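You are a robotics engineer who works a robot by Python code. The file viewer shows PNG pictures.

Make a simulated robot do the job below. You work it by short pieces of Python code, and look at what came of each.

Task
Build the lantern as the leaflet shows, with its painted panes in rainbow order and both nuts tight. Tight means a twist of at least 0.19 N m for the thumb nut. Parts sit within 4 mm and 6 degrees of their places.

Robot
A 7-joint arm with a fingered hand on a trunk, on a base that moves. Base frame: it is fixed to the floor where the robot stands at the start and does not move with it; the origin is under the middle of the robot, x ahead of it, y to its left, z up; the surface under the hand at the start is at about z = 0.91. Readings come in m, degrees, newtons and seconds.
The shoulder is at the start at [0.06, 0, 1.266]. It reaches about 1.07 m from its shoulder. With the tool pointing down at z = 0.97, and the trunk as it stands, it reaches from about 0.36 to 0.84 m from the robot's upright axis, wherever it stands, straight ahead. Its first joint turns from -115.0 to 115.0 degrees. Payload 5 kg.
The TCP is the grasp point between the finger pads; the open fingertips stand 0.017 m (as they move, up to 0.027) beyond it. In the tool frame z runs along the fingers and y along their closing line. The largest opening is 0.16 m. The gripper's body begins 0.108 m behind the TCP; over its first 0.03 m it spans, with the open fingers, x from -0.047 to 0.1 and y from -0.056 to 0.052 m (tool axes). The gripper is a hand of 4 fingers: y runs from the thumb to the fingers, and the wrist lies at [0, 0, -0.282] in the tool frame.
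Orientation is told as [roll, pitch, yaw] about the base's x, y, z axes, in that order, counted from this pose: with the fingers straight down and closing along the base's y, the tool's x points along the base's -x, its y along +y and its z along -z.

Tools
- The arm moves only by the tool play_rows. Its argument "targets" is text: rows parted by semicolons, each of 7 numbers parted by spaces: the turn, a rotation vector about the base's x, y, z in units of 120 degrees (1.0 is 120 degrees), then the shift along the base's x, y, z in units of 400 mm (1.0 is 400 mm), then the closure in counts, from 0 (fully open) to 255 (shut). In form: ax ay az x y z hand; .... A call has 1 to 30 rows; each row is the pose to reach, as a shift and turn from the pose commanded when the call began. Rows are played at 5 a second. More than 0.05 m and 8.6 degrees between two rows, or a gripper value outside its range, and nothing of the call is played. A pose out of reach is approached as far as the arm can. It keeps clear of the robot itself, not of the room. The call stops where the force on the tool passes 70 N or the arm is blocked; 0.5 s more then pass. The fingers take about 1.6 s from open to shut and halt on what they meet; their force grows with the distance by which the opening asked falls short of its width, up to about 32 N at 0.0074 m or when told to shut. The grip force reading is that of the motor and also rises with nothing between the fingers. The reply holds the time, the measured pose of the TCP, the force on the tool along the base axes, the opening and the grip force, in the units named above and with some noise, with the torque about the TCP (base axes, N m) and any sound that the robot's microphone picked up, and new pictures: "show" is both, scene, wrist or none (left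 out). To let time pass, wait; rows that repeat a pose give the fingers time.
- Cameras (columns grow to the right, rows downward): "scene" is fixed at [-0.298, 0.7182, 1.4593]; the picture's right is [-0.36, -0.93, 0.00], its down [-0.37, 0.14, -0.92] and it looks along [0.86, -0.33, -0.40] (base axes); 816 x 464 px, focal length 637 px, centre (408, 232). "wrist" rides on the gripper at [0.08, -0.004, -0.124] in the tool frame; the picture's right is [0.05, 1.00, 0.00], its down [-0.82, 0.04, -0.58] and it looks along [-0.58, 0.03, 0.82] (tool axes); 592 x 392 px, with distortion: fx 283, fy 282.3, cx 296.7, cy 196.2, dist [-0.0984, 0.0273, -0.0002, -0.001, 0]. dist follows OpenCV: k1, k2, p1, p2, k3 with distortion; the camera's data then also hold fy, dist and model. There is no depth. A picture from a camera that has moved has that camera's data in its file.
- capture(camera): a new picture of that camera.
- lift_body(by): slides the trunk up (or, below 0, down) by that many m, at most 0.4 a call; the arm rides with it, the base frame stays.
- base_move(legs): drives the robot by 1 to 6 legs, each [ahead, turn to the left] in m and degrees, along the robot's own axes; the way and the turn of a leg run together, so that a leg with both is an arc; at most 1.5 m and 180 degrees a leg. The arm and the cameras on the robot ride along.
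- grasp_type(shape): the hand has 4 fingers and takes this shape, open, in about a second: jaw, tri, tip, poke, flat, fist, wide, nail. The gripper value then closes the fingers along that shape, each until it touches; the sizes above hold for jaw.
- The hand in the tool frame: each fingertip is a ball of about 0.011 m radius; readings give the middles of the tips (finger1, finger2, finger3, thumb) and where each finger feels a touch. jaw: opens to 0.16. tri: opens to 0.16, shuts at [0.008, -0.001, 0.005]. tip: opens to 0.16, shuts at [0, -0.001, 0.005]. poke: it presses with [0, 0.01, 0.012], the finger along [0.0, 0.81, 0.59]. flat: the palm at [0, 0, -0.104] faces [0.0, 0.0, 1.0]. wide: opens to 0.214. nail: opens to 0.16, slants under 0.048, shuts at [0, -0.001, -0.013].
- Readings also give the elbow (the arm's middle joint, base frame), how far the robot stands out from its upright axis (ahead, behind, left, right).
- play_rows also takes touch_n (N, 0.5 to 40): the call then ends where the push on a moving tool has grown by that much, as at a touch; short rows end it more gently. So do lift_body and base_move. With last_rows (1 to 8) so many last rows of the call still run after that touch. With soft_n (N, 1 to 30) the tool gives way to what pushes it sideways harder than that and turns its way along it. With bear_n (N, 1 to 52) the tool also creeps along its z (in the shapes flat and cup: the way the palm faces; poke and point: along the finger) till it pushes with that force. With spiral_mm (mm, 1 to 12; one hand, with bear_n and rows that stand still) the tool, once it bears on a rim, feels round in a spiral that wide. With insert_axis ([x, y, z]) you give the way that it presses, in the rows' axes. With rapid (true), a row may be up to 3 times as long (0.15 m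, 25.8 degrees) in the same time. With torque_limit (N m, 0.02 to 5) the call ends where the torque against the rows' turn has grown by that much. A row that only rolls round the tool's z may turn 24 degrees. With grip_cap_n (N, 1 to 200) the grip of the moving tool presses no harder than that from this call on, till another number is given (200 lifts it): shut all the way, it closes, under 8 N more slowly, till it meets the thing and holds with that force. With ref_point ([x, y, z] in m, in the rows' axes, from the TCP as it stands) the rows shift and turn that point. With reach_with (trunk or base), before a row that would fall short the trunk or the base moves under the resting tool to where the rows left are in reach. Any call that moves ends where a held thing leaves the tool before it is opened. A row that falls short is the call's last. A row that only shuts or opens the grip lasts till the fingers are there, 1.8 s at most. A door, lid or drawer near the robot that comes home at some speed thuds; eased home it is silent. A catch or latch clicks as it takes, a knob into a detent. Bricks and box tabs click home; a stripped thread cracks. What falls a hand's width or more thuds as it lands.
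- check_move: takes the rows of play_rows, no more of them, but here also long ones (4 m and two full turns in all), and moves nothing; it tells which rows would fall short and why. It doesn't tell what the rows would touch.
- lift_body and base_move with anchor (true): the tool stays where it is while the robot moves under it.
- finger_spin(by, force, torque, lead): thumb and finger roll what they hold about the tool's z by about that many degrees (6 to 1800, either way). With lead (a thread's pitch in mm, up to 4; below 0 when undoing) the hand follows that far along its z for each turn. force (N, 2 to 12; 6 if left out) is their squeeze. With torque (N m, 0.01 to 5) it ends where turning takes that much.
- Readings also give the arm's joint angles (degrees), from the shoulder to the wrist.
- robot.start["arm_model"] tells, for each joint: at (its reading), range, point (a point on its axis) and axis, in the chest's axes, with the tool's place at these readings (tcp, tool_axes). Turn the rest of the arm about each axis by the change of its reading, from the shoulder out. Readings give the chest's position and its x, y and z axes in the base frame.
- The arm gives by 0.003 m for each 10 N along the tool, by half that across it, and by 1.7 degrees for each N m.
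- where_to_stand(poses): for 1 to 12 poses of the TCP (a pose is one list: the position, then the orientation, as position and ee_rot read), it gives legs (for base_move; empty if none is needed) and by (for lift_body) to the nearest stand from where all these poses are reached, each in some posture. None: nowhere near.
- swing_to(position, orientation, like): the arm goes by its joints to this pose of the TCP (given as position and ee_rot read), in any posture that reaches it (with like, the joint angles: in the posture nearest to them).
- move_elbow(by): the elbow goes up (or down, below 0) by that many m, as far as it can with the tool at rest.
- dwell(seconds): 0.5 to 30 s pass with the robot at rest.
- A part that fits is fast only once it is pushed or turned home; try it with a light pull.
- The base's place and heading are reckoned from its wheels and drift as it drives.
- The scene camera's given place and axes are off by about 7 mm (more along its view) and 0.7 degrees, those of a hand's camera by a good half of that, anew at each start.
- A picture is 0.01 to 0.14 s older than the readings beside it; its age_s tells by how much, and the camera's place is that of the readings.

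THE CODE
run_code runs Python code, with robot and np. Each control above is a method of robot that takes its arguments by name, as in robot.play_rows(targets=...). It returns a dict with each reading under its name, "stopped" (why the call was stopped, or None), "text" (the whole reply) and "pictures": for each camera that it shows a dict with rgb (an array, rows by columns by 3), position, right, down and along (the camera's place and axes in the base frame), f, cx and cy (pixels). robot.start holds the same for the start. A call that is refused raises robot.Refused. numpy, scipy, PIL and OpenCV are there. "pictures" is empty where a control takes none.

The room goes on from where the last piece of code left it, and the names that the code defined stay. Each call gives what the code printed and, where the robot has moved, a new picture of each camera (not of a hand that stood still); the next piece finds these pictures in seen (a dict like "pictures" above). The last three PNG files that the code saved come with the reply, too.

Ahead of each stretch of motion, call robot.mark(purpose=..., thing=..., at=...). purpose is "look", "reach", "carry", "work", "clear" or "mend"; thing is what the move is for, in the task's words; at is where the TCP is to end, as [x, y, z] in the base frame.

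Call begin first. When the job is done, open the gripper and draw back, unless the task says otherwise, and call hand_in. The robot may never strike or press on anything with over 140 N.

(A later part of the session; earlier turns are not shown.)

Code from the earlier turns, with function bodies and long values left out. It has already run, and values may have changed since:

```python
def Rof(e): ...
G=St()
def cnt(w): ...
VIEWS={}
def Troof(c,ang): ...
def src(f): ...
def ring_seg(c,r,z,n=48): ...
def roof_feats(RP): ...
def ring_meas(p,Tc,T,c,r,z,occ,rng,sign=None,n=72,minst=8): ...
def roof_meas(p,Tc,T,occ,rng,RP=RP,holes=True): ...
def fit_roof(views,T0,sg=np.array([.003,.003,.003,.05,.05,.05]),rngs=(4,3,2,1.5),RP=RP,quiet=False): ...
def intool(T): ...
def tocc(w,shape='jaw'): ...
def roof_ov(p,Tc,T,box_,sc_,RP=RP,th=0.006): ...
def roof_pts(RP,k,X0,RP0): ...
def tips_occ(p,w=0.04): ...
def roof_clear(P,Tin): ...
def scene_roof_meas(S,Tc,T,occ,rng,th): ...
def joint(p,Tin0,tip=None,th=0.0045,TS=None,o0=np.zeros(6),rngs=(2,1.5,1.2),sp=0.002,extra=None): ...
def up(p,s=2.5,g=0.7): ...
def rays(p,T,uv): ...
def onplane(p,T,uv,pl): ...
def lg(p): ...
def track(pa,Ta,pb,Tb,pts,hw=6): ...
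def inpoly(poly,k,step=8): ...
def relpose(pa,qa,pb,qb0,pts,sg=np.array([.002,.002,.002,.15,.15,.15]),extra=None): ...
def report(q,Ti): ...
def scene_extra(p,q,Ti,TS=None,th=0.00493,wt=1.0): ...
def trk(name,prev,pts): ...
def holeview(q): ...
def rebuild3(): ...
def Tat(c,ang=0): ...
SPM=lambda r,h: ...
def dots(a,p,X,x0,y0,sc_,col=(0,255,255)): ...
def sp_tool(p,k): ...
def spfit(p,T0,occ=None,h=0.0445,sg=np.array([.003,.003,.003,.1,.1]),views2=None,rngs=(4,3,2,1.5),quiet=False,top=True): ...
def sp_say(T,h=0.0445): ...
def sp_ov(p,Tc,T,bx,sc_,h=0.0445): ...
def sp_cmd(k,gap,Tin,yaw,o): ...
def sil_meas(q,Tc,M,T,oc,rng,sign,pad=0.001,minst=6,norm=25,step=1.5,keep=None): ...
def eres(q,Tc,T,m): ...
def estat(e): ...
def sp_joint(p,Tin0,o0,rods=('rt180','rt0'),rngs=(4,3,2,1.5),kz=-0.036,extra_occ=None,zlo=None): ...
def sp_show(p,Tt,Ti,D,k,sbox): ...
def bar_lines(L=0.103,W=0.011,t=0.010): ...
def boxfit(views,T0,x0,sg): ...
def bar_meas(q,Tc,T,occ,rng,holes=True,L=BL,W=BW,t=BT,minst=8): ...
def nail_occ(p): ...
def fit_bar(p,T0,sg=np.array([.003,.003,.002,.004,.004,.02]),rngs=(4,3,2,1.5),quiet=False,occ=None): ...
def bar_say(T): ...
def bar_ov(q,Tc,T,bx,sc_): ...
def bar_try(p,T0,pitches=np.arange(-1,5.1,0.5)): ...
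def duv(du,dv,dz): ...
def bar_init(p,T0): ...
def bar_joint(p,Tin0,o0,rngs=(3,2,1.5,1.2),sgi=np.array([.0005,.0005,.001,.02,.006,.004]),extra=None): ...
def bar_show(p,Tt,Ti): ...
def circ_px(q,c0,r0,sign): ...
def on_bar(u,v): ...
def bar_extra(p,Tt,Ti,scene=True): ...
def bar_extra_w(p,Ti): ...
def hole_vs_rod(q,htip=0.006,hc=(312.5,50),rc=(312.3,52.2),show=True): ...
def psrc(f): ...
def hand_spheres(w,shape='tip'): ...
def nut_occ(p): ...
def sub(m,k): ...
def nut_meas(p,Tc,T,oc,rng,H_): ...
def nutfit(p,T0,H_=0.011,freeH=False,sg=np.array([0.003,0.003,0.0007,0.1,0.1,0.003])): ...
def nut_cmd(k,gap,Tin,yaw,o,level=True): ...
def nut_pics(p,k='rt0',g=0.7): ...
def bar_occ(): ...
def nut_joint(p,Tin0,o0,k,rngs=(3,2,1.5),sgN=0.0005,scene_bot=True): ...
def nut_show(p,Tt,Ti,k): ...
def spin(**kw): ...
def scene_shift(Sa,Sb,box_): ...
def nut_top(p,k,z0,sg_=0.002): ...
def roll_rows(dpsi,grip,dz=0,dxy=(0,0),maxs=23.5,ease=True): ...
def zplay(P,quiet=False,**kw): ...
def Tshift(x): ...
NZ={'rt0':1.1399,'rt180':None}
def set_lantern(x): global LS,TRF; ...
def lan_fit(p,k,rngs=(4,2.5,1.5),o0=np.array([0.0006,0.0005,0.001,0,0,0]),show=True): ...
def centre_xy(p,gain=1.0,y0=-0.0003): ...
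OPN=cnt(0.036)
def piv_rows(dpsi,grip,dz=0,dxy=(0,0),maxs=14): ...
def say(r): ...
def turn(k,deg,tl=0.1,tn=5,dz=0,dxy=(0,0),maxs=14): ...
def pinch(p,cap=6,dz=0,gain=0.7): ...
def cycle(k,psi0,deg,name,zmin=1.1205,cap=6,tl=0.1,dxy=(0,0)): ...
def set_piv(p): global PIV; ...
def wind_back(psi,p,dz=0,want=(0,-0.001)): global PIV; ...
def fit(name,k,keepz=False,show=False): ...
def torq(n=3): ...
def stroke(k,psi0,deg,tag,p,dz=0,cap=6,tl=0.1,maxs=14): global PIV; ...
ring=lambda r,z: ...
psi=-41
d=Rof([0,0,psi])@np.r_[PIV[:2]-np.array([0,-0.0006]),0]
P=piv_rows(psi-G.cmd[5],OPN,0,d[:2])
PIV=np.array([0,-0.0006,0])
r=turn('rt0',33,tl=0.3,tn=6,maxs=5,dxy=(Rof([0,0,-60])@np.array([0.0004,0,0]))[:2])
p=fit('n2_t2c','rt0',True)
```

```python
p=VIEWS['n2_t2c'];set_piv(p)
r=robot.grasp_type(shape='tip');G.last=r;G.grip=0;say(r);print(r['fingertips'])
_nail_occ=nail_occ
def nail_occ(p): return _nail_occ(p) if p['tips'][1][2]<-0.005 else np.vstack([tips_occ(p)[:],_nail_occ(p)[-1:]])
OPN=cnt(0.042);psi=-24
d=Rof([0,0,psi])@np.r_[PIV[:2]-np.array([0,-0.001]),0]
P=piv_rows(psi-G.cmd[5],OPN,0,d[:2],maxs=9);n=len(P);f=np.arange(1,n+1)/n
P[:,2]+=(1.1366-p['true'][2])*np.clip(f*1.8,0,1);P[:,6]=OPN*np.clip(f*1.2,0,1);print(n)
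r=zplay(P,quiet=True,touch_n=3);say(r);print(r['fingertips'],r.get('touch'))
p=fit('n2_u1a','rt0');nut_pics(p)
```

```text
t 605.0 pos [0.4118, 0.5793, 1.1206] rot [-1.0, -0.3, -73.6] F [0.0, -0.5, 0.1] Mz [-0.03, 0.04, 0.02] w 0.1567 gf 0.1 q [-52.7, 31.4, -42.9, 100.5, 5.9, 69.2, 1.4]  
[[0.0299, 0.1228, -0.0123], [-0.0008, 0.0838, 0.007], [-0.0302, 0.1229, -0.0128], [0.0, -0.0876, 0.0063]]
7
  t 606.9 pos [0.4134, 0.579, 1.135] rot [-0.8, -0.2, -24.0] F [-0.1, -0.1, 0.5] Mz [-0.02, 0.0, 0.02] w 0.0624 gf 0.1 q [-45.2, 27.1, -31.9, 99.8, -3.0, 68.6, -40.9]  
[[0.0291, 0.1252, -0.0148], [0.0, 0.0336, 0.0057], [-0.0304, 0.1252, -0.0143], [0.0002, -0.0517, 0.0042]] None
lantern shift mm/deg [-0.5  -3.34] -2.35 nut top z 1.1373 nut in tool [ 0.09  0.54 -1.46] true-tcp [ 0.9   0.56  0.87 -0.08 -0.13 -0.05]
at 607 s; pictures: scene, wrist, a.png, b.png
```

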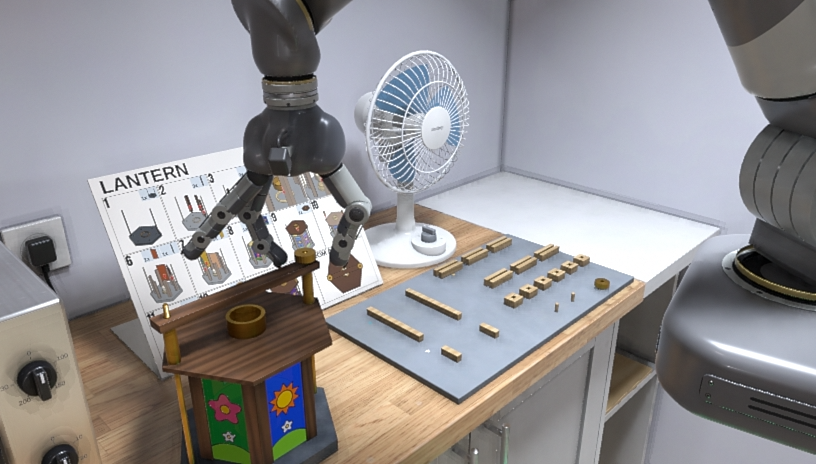

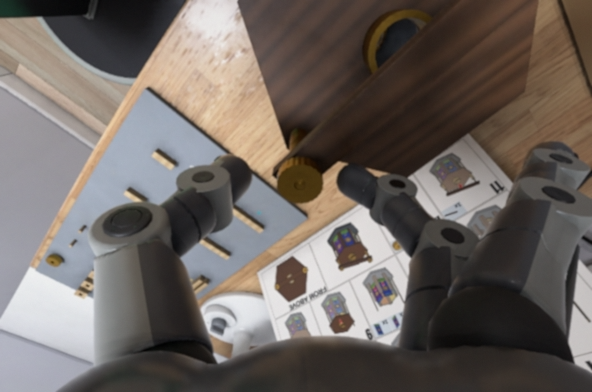

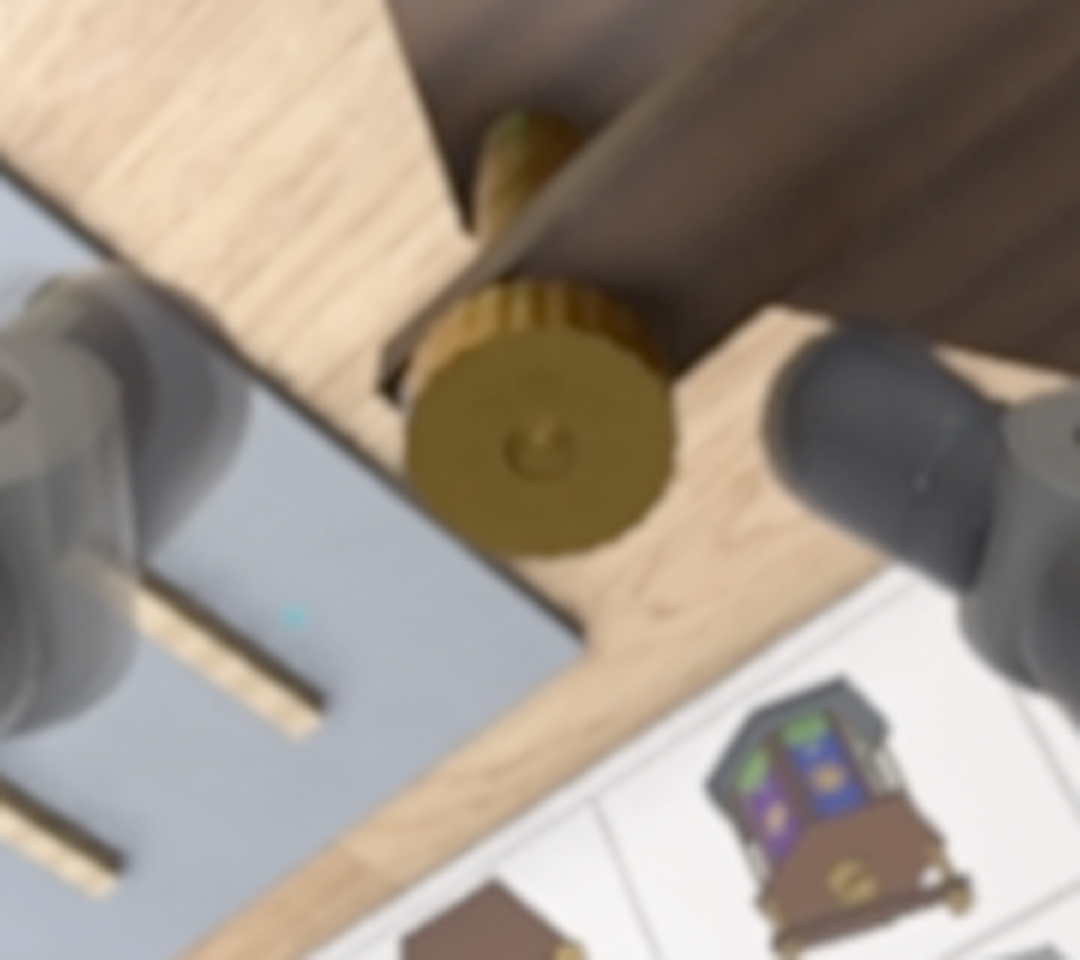

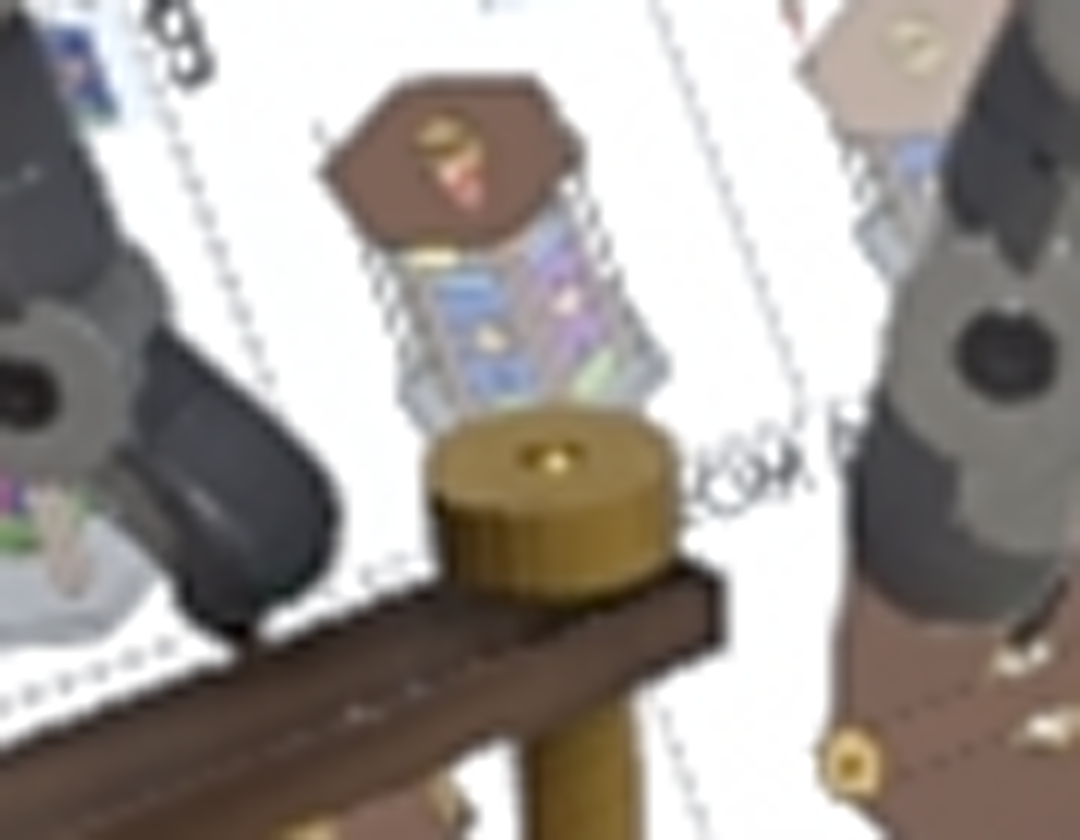

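```python
PIV=np.array([0,-0.001,0]);q=G.cmd.copy();q[:2]+=centre_xy(p,0.6,-0.001);q[2]+=0.0008
r=zplay([np.r_[q,OPN]]*2+[np.r_[q,255]]*3,quiet=True,grip_cap_n=14);say(r);print(r['fingertips'],r.get('touch'),r.get('mean force'))
p=fit('n2_u1b','rt0',True);set_piv(p);nut_pics(p)
```

```text
t 609.5 pos [0.4136, 0.5802, 1.1357] rot [-0.7, -0.4, -24.2] F [1.0, -0.1, 0.3] Mz [0.05, -0.03, -0.08] w 0.0225 gf 10.2 q [-45.2, 27.2, -31.9, 99.5, -2.9, 68.7, -40.7]  
[[0.0305, 0.1146, -0.0073], [-0.0005, 0.0202, 0.0066], [-0.0299, 0.1122, -0.0037], [0.0007, -0.0251, 0.0042]] [None, [0.0038, 0.0149, 0.0126], None, [-0.0014, -0.0148, 0.0039]] [0.22, 0.27, 0.31]
lantern shift mm/deg [-0.45 -3.28] -2.34 nut top z 1.1373 nut in tool [ 0.07 -0.97 -0.33] true-tcp [ 1.37  0.83  1.26 -0.06 -0.06  0.01]
at 609 s; pictures: scene, wrist, a.png, b.png
```

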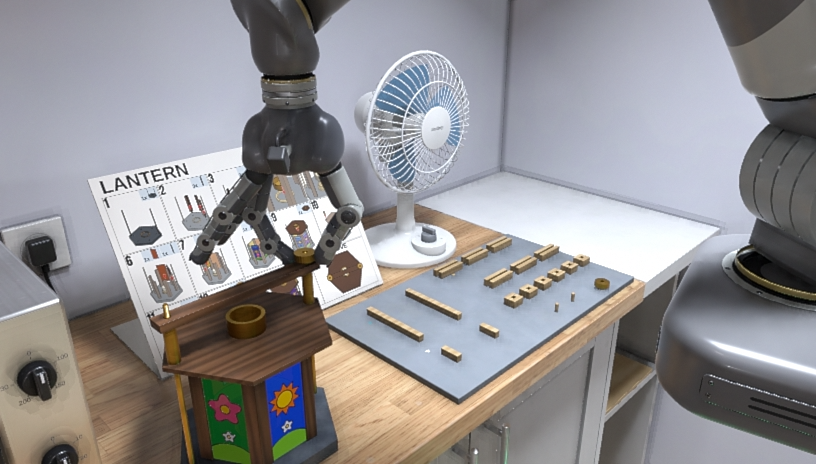

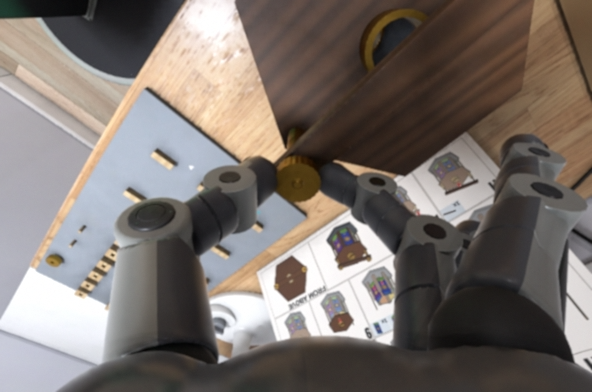

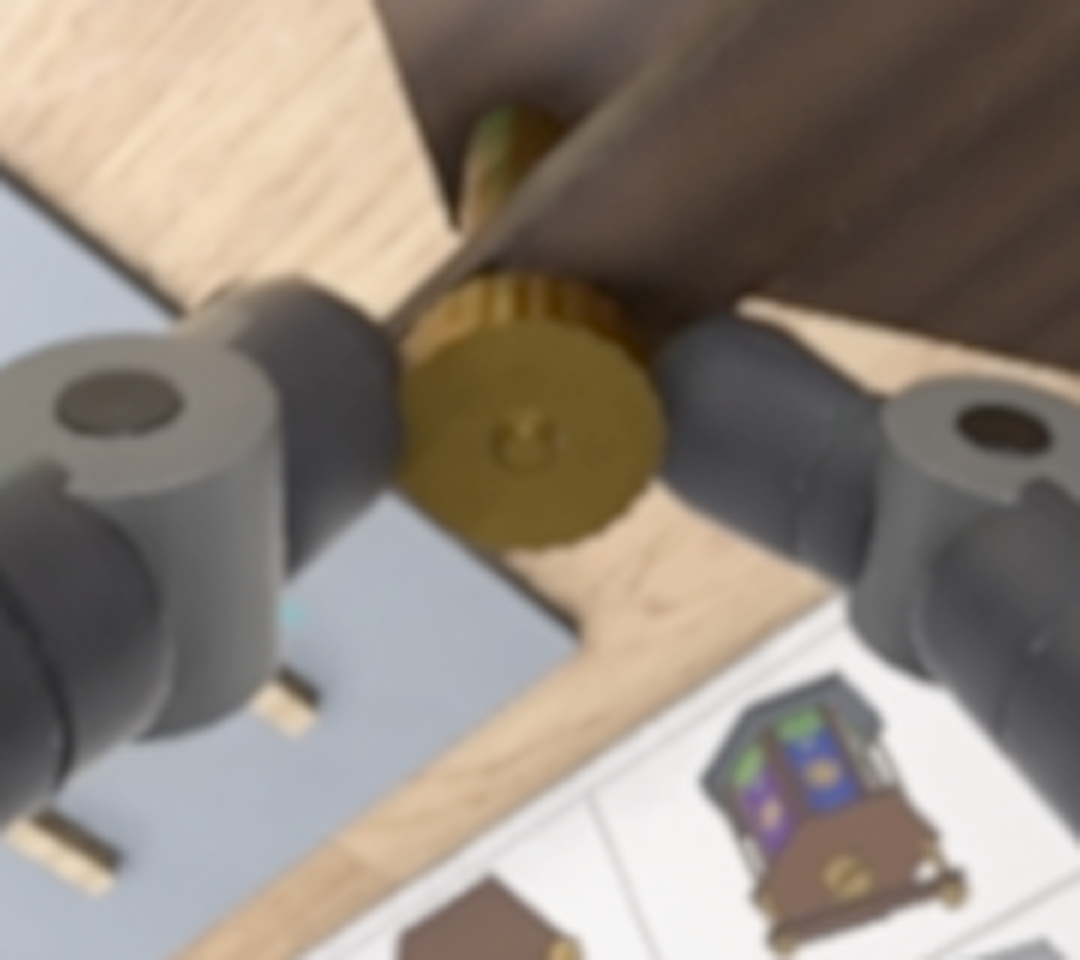

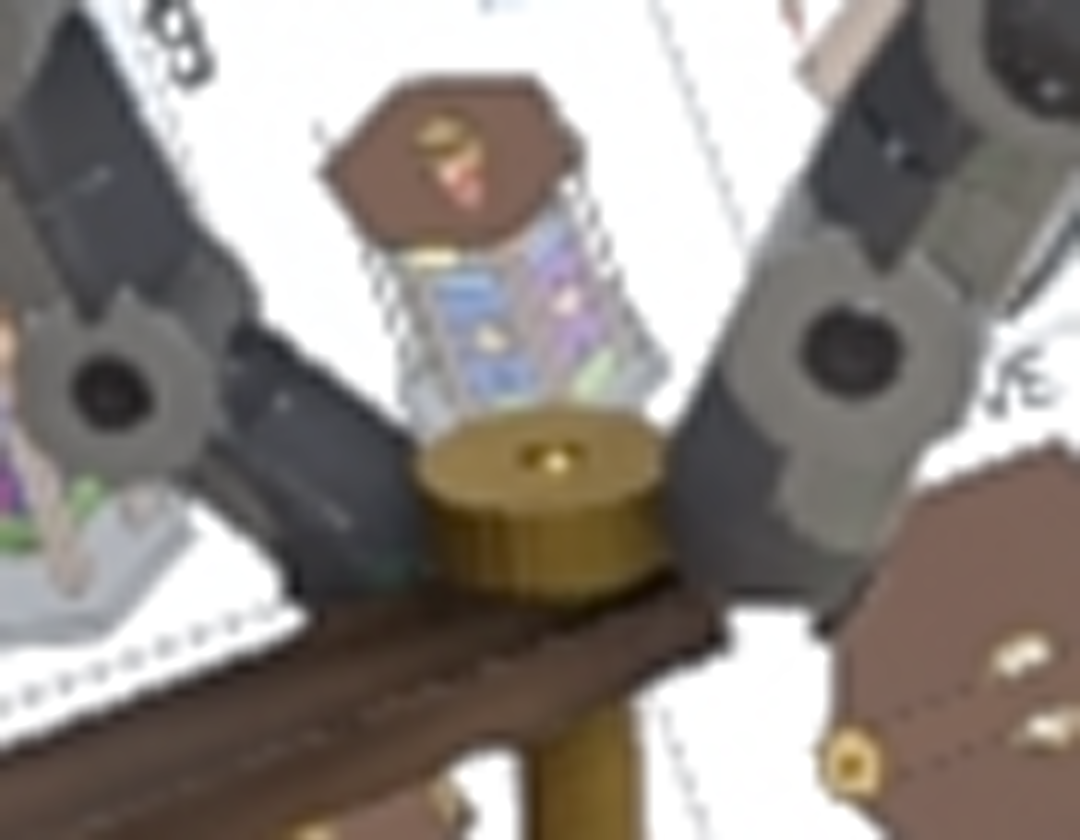

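```python
r=turn('rt0',80,tl=0.24,tn=6,maxs=7);print(r['fingertips'],r.get('touch'),r['stopped'])
p=fit('n2_u1c','rt0',True);nut_pics(p)
```

```text
t 612.5 pos [0.4136, 0.579, 1.1351] rot [-0.7, -0.2, -103.9] F [2.4, -1.1, -0.2] Mz [-0.04, -0.13, 0.06] w 0.0209 gf 14.1 q [-58.1, 32.7, -50.8, 100.0, 8.8, 72.6, 27.4]  
  turned 80, total 1454
[[0.0301, 0.0936, 0.005], [0.0005, 0.0187, 0.0058], [-0.03, 0.0966, 0.0041], [0.0004, -0.0225, 0.0027]] [None, [0.0002, 0.0115, 0.0069], None, [-0.0005, -0.0137, 0.0022]] None
lantern shift mm/deg [-0.51 -3.4 ] -2.46 nut top z 1.1385 nut in tool [ 1.16 -0.46 -2.63] true-tcp [ 0.8  -0.25  0.74 -0.01  0.06  0.01]
at 612 s; pictures: scene, wrist, a.png, b.png
```

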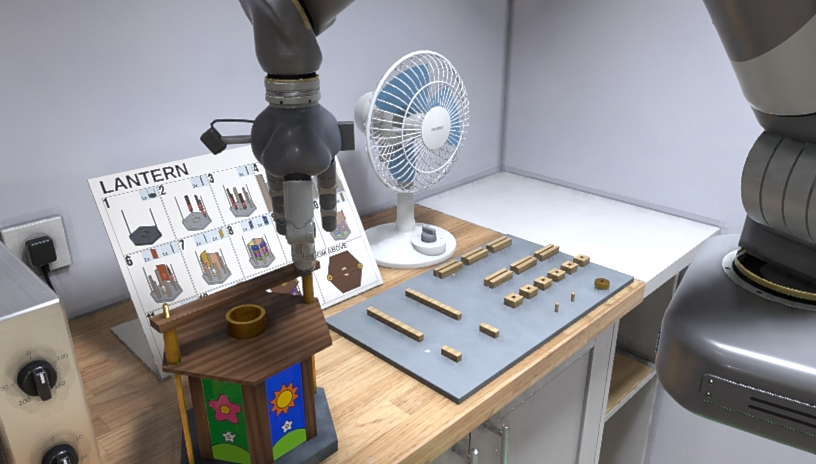

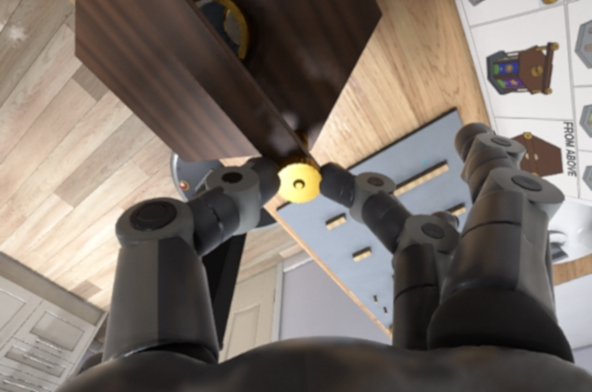

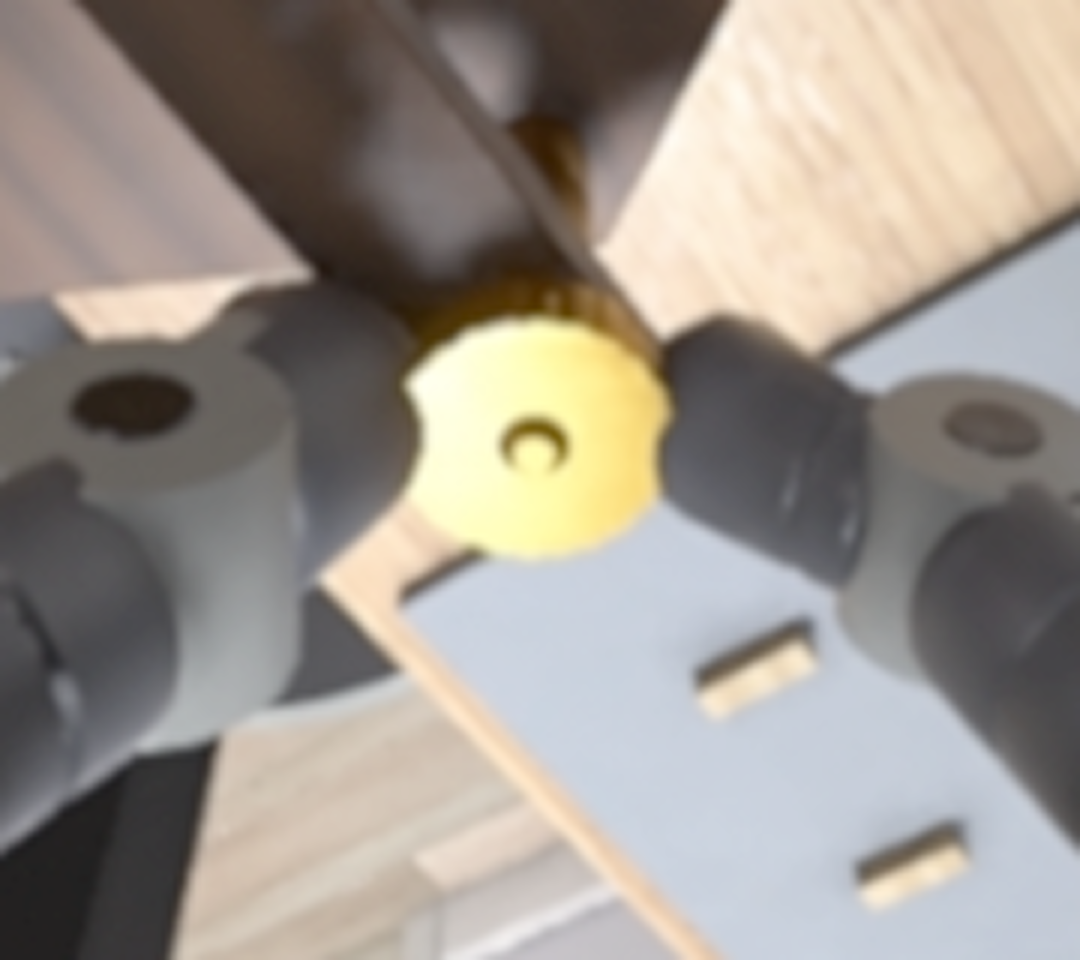

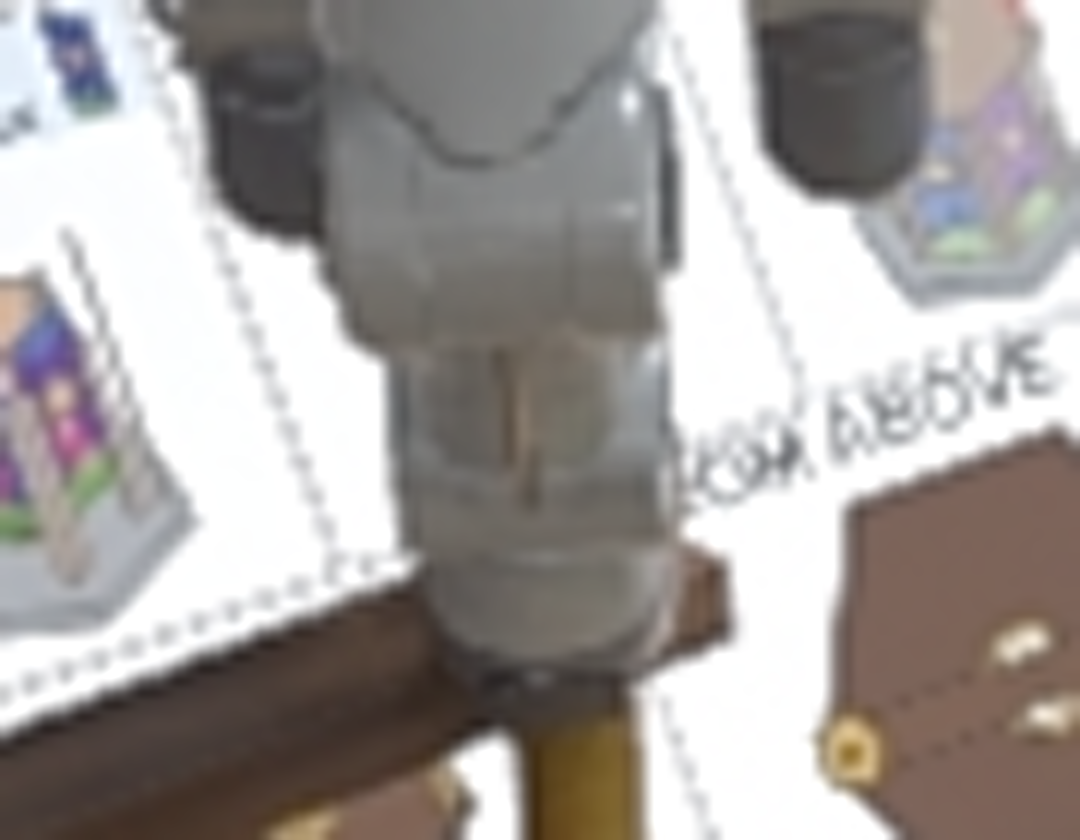

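```python
OPN=cnt(0.034)
def pinch(p,cap=6,dz=0,gain=0.7):
    d=centre_xy(p,gain,PIV[1]);q=G.cmd.copy()
    if np.linalg.norm(d)>0.0006: q[:2]+=d
    q[2]+=dz
    r=zplay([np.r_[q,255]]*(4 if np.linalg.norm(q-G.cmd)>0 else 1),quiet=True,grip_cap_n=cap)
    if r['grip_width']>0.0245: r=zplay([np.r_[q,255]],quiet=True)
    say(r);print('   tips',r['fingertips'][1],r['fingertips'][3]);return r
p['nut']=np.array([0.0003,-0.0005,0])
r,p=stroke('rt0',-30,76,'n2_u2',p,cap=14,tl=0.17,maxs=7);nut_pics(p)
```

```text
t 615.9 pos [0.414, 0.5807, 1.1357] rot [-0.7, -0.2, -29.9] F [0.1, 0.3, 0.0] Mz [0.0, 0.01, -0.03] w 0.033 gf 0.0 q [-45.1, 27.4, -31.9, 99.3, -2.8, 69.0, -35.3]  
lantern shift mm/deg [-0.53 -3.34] -2.44 nut top z 1.1371 nut in tool [-0.46 -1.71 -0.93] true-tcp [ 0.74  1.05  0.49 -0.07 -0.12 -0.03]
  t 617.4 pos [0.4134, 0.5804, 1.1358] rot [-0.6, -0.2, -30.0] F [-0.4, -3.4, -0.3] Mz [0.04, 0.0, -0.01] w 0.0215 gf 14.3 q [-45.2, 27.3, -32.0, 99.4, -2.7, 68.9, -35.1]  
   tips [0.0006, 0.0189, 0.005] [0.0, -0.0244, 0.0033]
[None, [-0.0009, 0.011, 0.0075], None, [0.0013, -0.0131, 0.0047]]
lantern shift mm/deg [-0.54 -3.23] -2.34 nut top z 1.1372 nut in tool [-0.35 -1.01 -1.24] true-tcp [ 1.21  0.87  0.14 -0.15 -0.15 -0.02]
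  t 620.1 pos [0.4145, 0.5799, 1.1346] rot [-1.1, -0.3, -105.7] F [-2.2, -1.0, -0.4] Mz [-0.01, -0.03, 0.1] w 0.0211 gf 14.4 q [-58.1, 33.2, -51.3, 99.7, 9.3, 73.4, 28.3]  
  turned 76, total 1530
[[0.0296, 0.0937, 0.0038], [0.0006, 0.0189, 0.005], [-0.0299, 0.0941, 0.005], [-0.0009, -0.0234, 0.0041]] [None, [-0.0021, 0.0132, 0.0087], None, [0.0015, -0.0147, 0.0049]] None
lantern shift mm/deg [-0.35 -3.27] -2.49 nut top z 1.1380 nut in tool [ 0.03 -0.66 -2.17] true-tcp [ 0.49 -0.01  1.24  0.12  0.07  0.02]
at 620 s; pictures: scene, wrist, a.png, b.png
```

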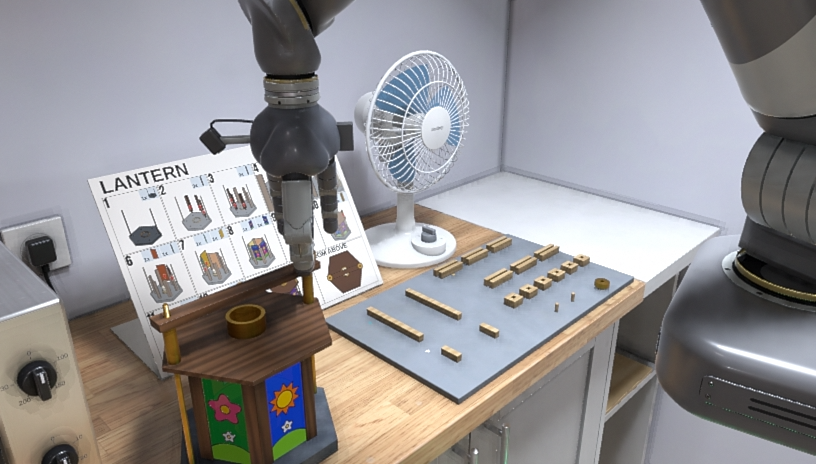

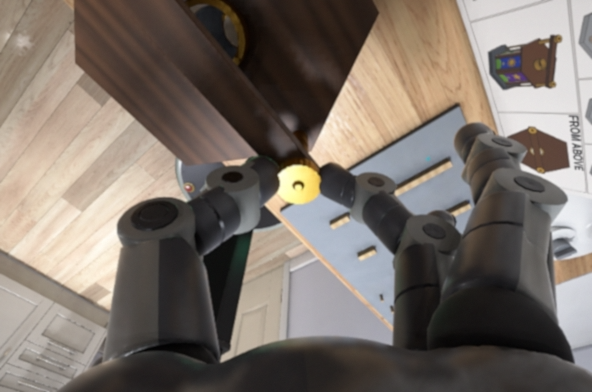

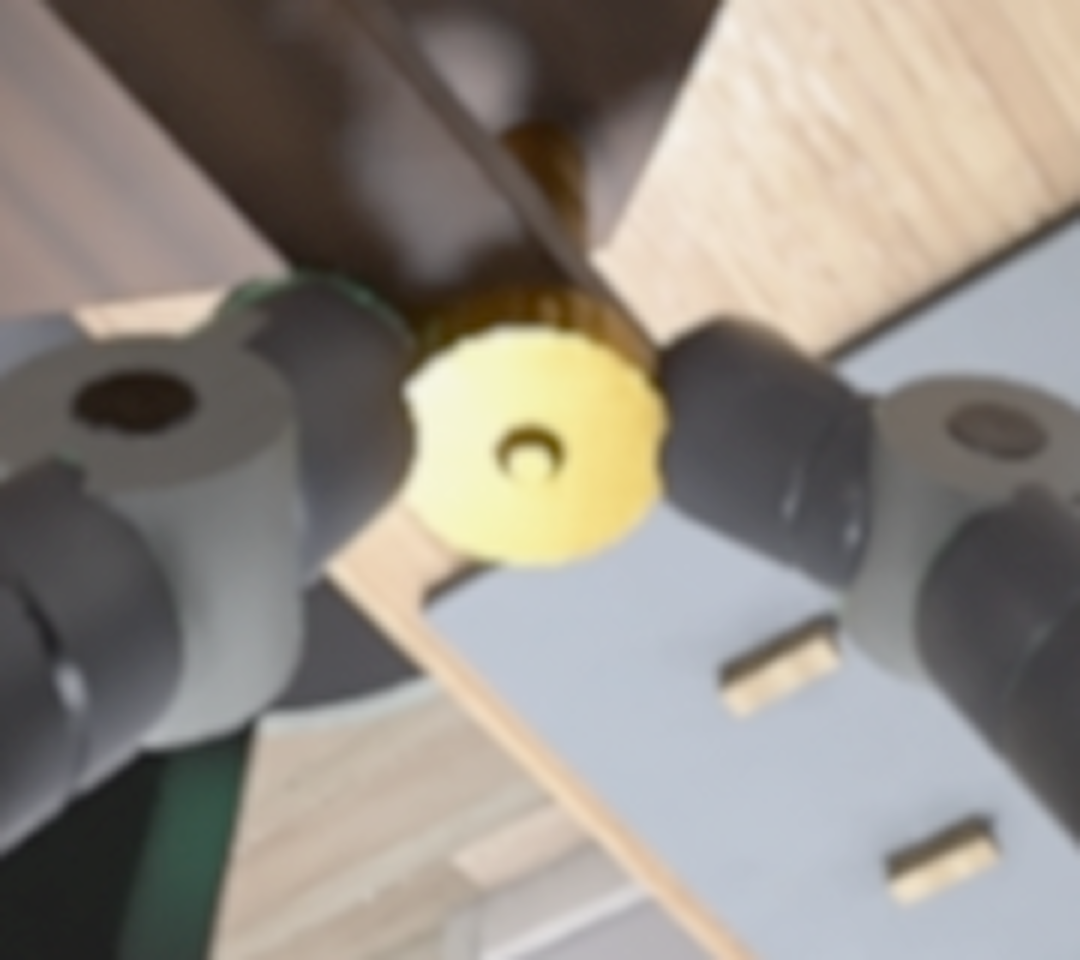

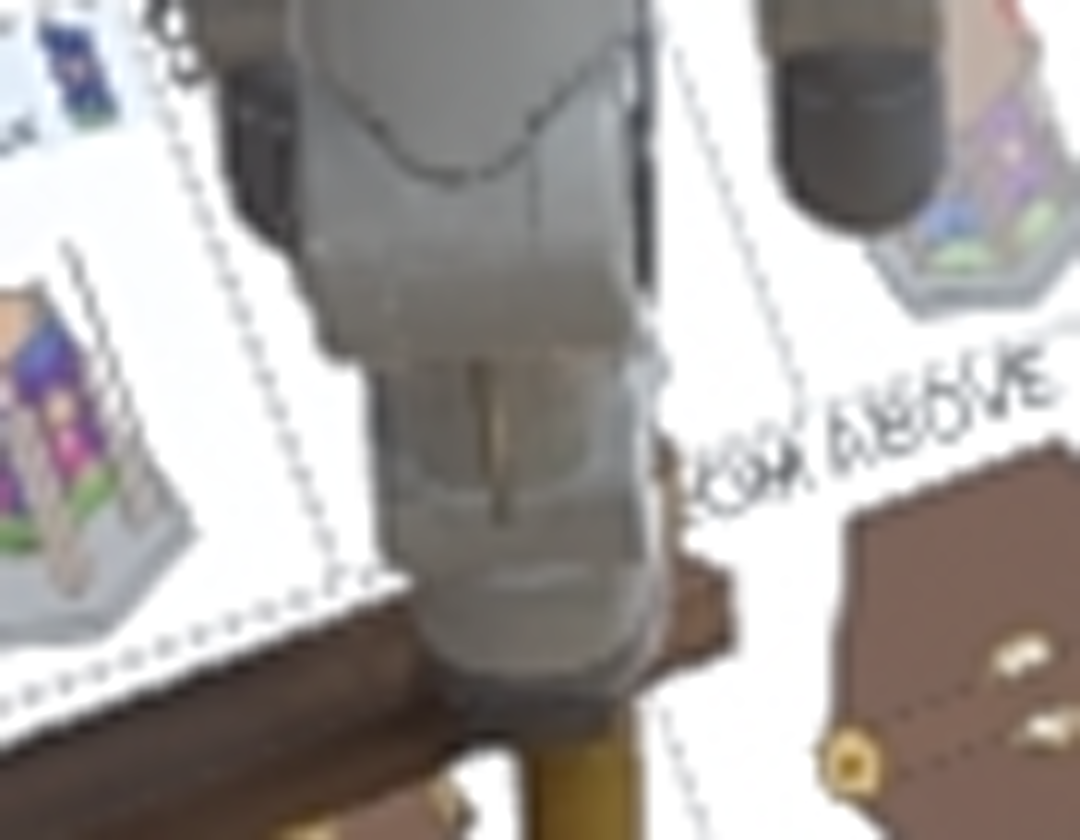

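```python
p['nut']=np.array([-0.0003,-0.0007,0])
r,p=stroke('rt0',-29,66,'n2_u3',p,dz=0.0008,cap=14,tl=0.17,maxs=7);nut_pics(p)
```

```text
t 623.5 pos [0.4145, 0.581, 1.1364] rot [-0.8, 0.0, -28.8] F [0.1, 0.0, -0.5] Mz [0.03, -0.03, 0.01] w 0.0349 gf 0.0 q [-45.1, 27.4, -32.1, 99.2, -2.7, 69.3, -36.7]  
lantern shift mm/deg [-0.33 -3.32] -2.43 nut top z 1.1369 nut in tool [ 0.13 -1.48  0.34] true-tcp [ 0.84  0.32  0.82 -0.1  -0.14 -0.05]
  t 625.0 pos [0.4145, 0.581, 1.1361] rot [-0.9, 0.0, -29.0] F [-0.3, -0.5, 0.6] Mz [0.03, -0.04, 0.03] w 0.0233 gf 13.8 q [-45.1, 27.4, -32.1, 99.2, -2.6, 69.3, -36.5]  
   tips [-0.0001, 0.0196, 0.0063] [0.0, -0.0251, 0.004]
[None, [0.0, 0.011, 0.0056], None, [0.0007, -0.0143, 0.0031]]
lantern shift mm/deg [-0.41 -3.26] -2.31 nut top z 1.1369 nut in tool [ 0.12 -1.57  0.14] true-tcp [ 0.95  0.54  0.96 -0.07 -0.11 -0.03]
  t 627.6 pos [0.4161, 0.5793, 1.1358] rot [-0.5, 0.1, -94.8] F [-0.7, -1.2, 1.8] Mz [-0.05, -0.01, 0.05] w 0.0204 gf 14.3 q [-56.7, 32.1, -49.1, 99.9, 7.8, 72.1, 19.1]  
  turned 66, total 1596
[[0.0298, 0.0967, 0.0041], [0.0004, 0.0169, 0.0053], [-0.0302, 0.0958, 0.0039], [0.0002, -0.0226, 0.003]] [None, [0.001, 0.0112, 0.0071], None, [-0.002, -0.0155, 0.0026]] None
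lantern shift mm/deg [ 0.01 -3.35] -2.52 nut top z 1.1380 nut in tool [ 0.44 -2.02 -1.2 ] true-tcp [ 0.57  0.09  1.    0.02  0.03 -0.02]
at 628 s; pictures: scene, wrist, a.png, b.png
```

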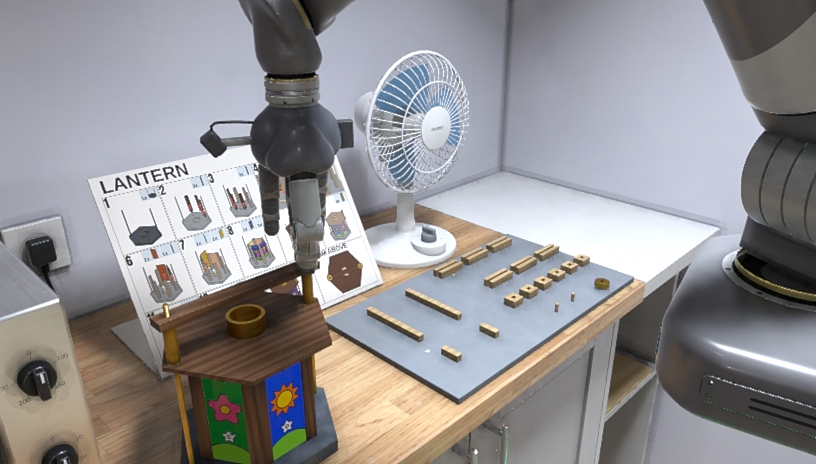

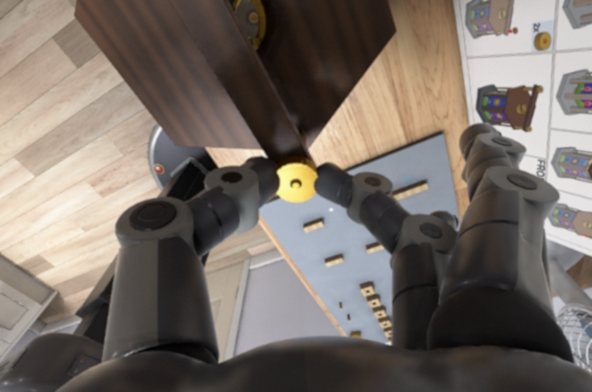

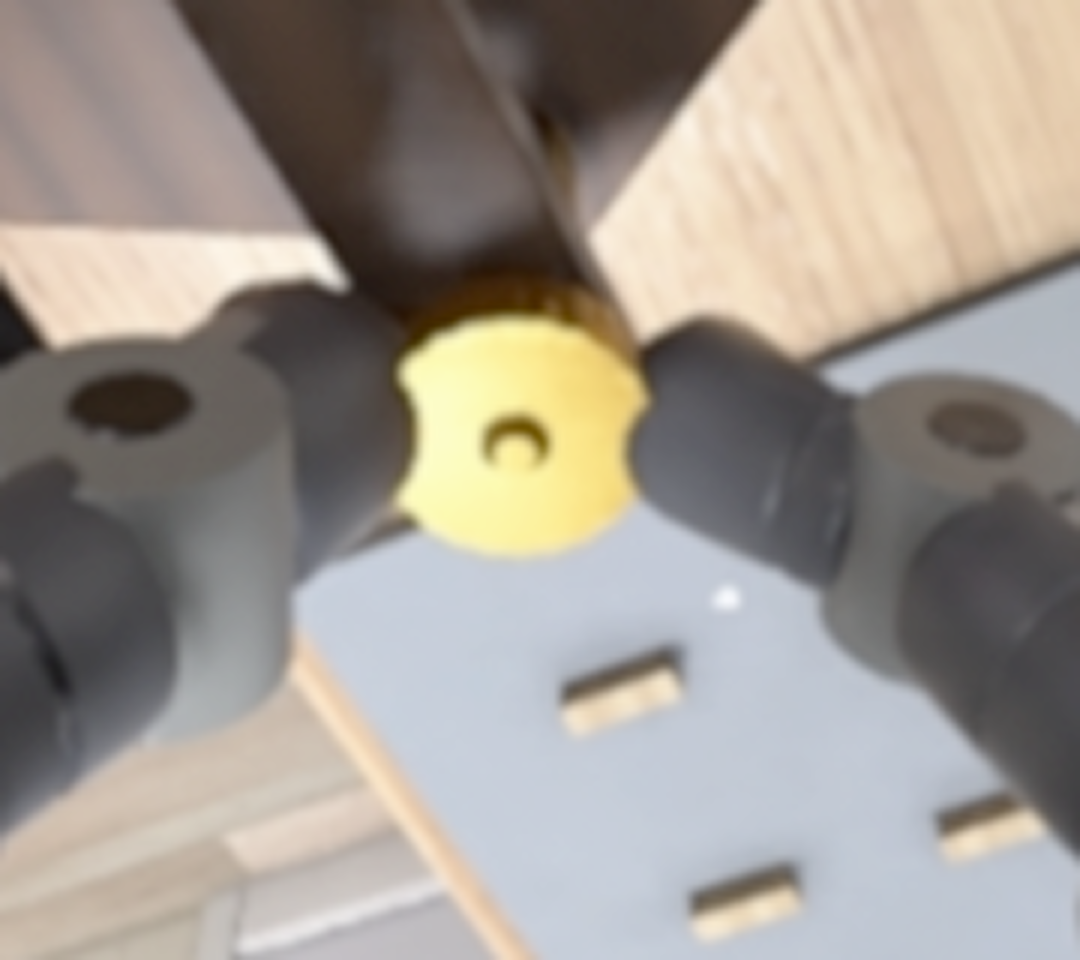

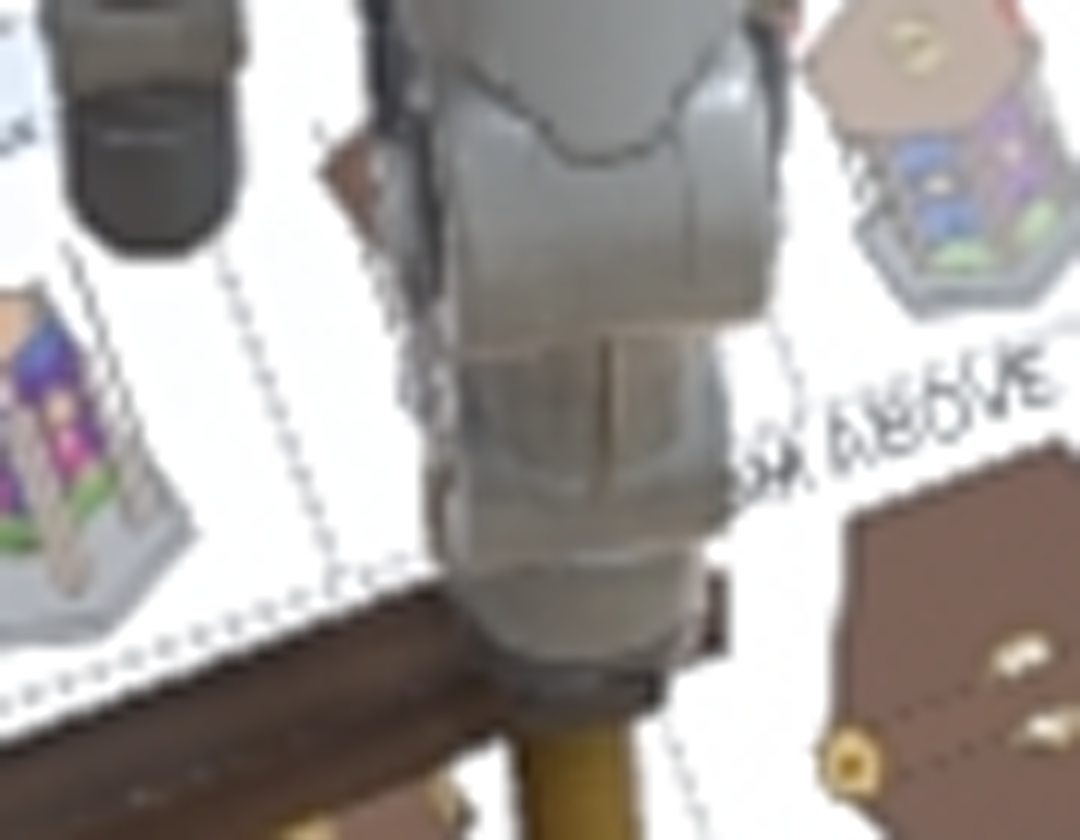

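```python
def short_strokes(k,psi0,deg,tag,p,n=3,cap=14,tl=0.15,ztop=0.0003):
    for i in range(n):
        p['nut']=np.r_[np.clip(p['nut'][:2],[-0.0006,-0.0018],[0.0006,0]),0]
        dz=(NZ[k]+ztop)-ZLAST[0];dz=dz if abs(dz)>0.0006 else 0
        r,p=stroke(k,psi0,deg,'%s%d'%(tag,i),p,dz=dz,cap=cap,tl=tl,maxs=9)
        ZLAST[0]=VIEWS['%s%da'%(tag,i)]['true'][2]
        if r['stopped'] or ('%s%dc'%(tag,i)) not in VIEWS or r['torque'][2]>0.13: break
    return r,p
ZLAST=[VIEWS['n2_u3a']['true'][2]]
r,p=short_strokes('rt0',-26,76,'n2_v',p,n=3);nut_pics(p)
```

```text
t 630.9 pos [0.415, 0.5794, 1.1367] rot [-0.7, -0.3, -25.9] F [0.2, 0.2, -0.1] Mz [0.03, 0.01, 0.01] w 0.0354 gf 0.1 q [-45.2, 27.3, -32.2, 99.4, -2.7, 69.0, -39.4]  
lantern shift mm/deg [ 0.08 -3.36] -2.5 nut top z 1.1366 nut in tool [ 1.41 -1.    0.97] true-tcp [ 1.53  0.9   0.84 -0.14 -0.16 -0.08]
  t 633.0 pos [0.4143, 0.58, 1.1359] rot [-0.4, -0.3, -26.2] F [2.2, -1.6, 0.1] Mz [0.1, -0.12, -0.11] w 0.0206 gf 14.4 q [-45.5, 27.0, -32.3, 99.9, -2.6, 68.4, -38.8]  
   tips [-0.0003, 0.0188, 0.0066] [-0.0005, -0.0217, 0.0029]
[None, [0.0062, 0.0172, 0.0155], None, [0.0008, -0.0124, 0.003]]
lantern shift mm/deg [-0.26 -3.62] -2.4 nut top z 1.1367 nut in tool [ 0.69 -0.29 -0.05] true-tcp [ 1.06 -0.24  0.74 -0.19 -0.1  -0.05]
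  t 635.5 pos [0.4123, 0.5829, 1.1376] rot [-0.6, 0.1, -94.5] F [1.5, 3.5, -1.3] Mz [0.0, -0.02, 0.03] w 0.0168 gf 9.3 q [-56.2, 31.5, -47.6, 99.6, 6.8, 72.0, 20.1] stopped in row 10: the force on the tool changed by as much as was ask 
  turned 68, total 1664
[[0.0296, 0.0951, 0.0053], [-0.0001, 0.0177, 0.0064], [-0.0301, 0.0947, 0.0053], [0.0, -0.0205, 0.0041]] [None, [-0.0027, 0.0143, 0.0081], None, [-0.003, -0.0119, 0.0029]] stopped in row 10: the force on the tool changed by as much as was asked; the commanded pose now lies on the row's line, as far along as the tool got
lantern shift mm/deg [ 0.93 -3.38] -2.6 nut top z 1.1378 nut in tool [-3.14  1.45  0.13] true-tcp [ 2.03  0.26  0.36  0.08 -0.03 -0.03]
at 636 s; pictures: scene, wrist, a.png, b.png
```

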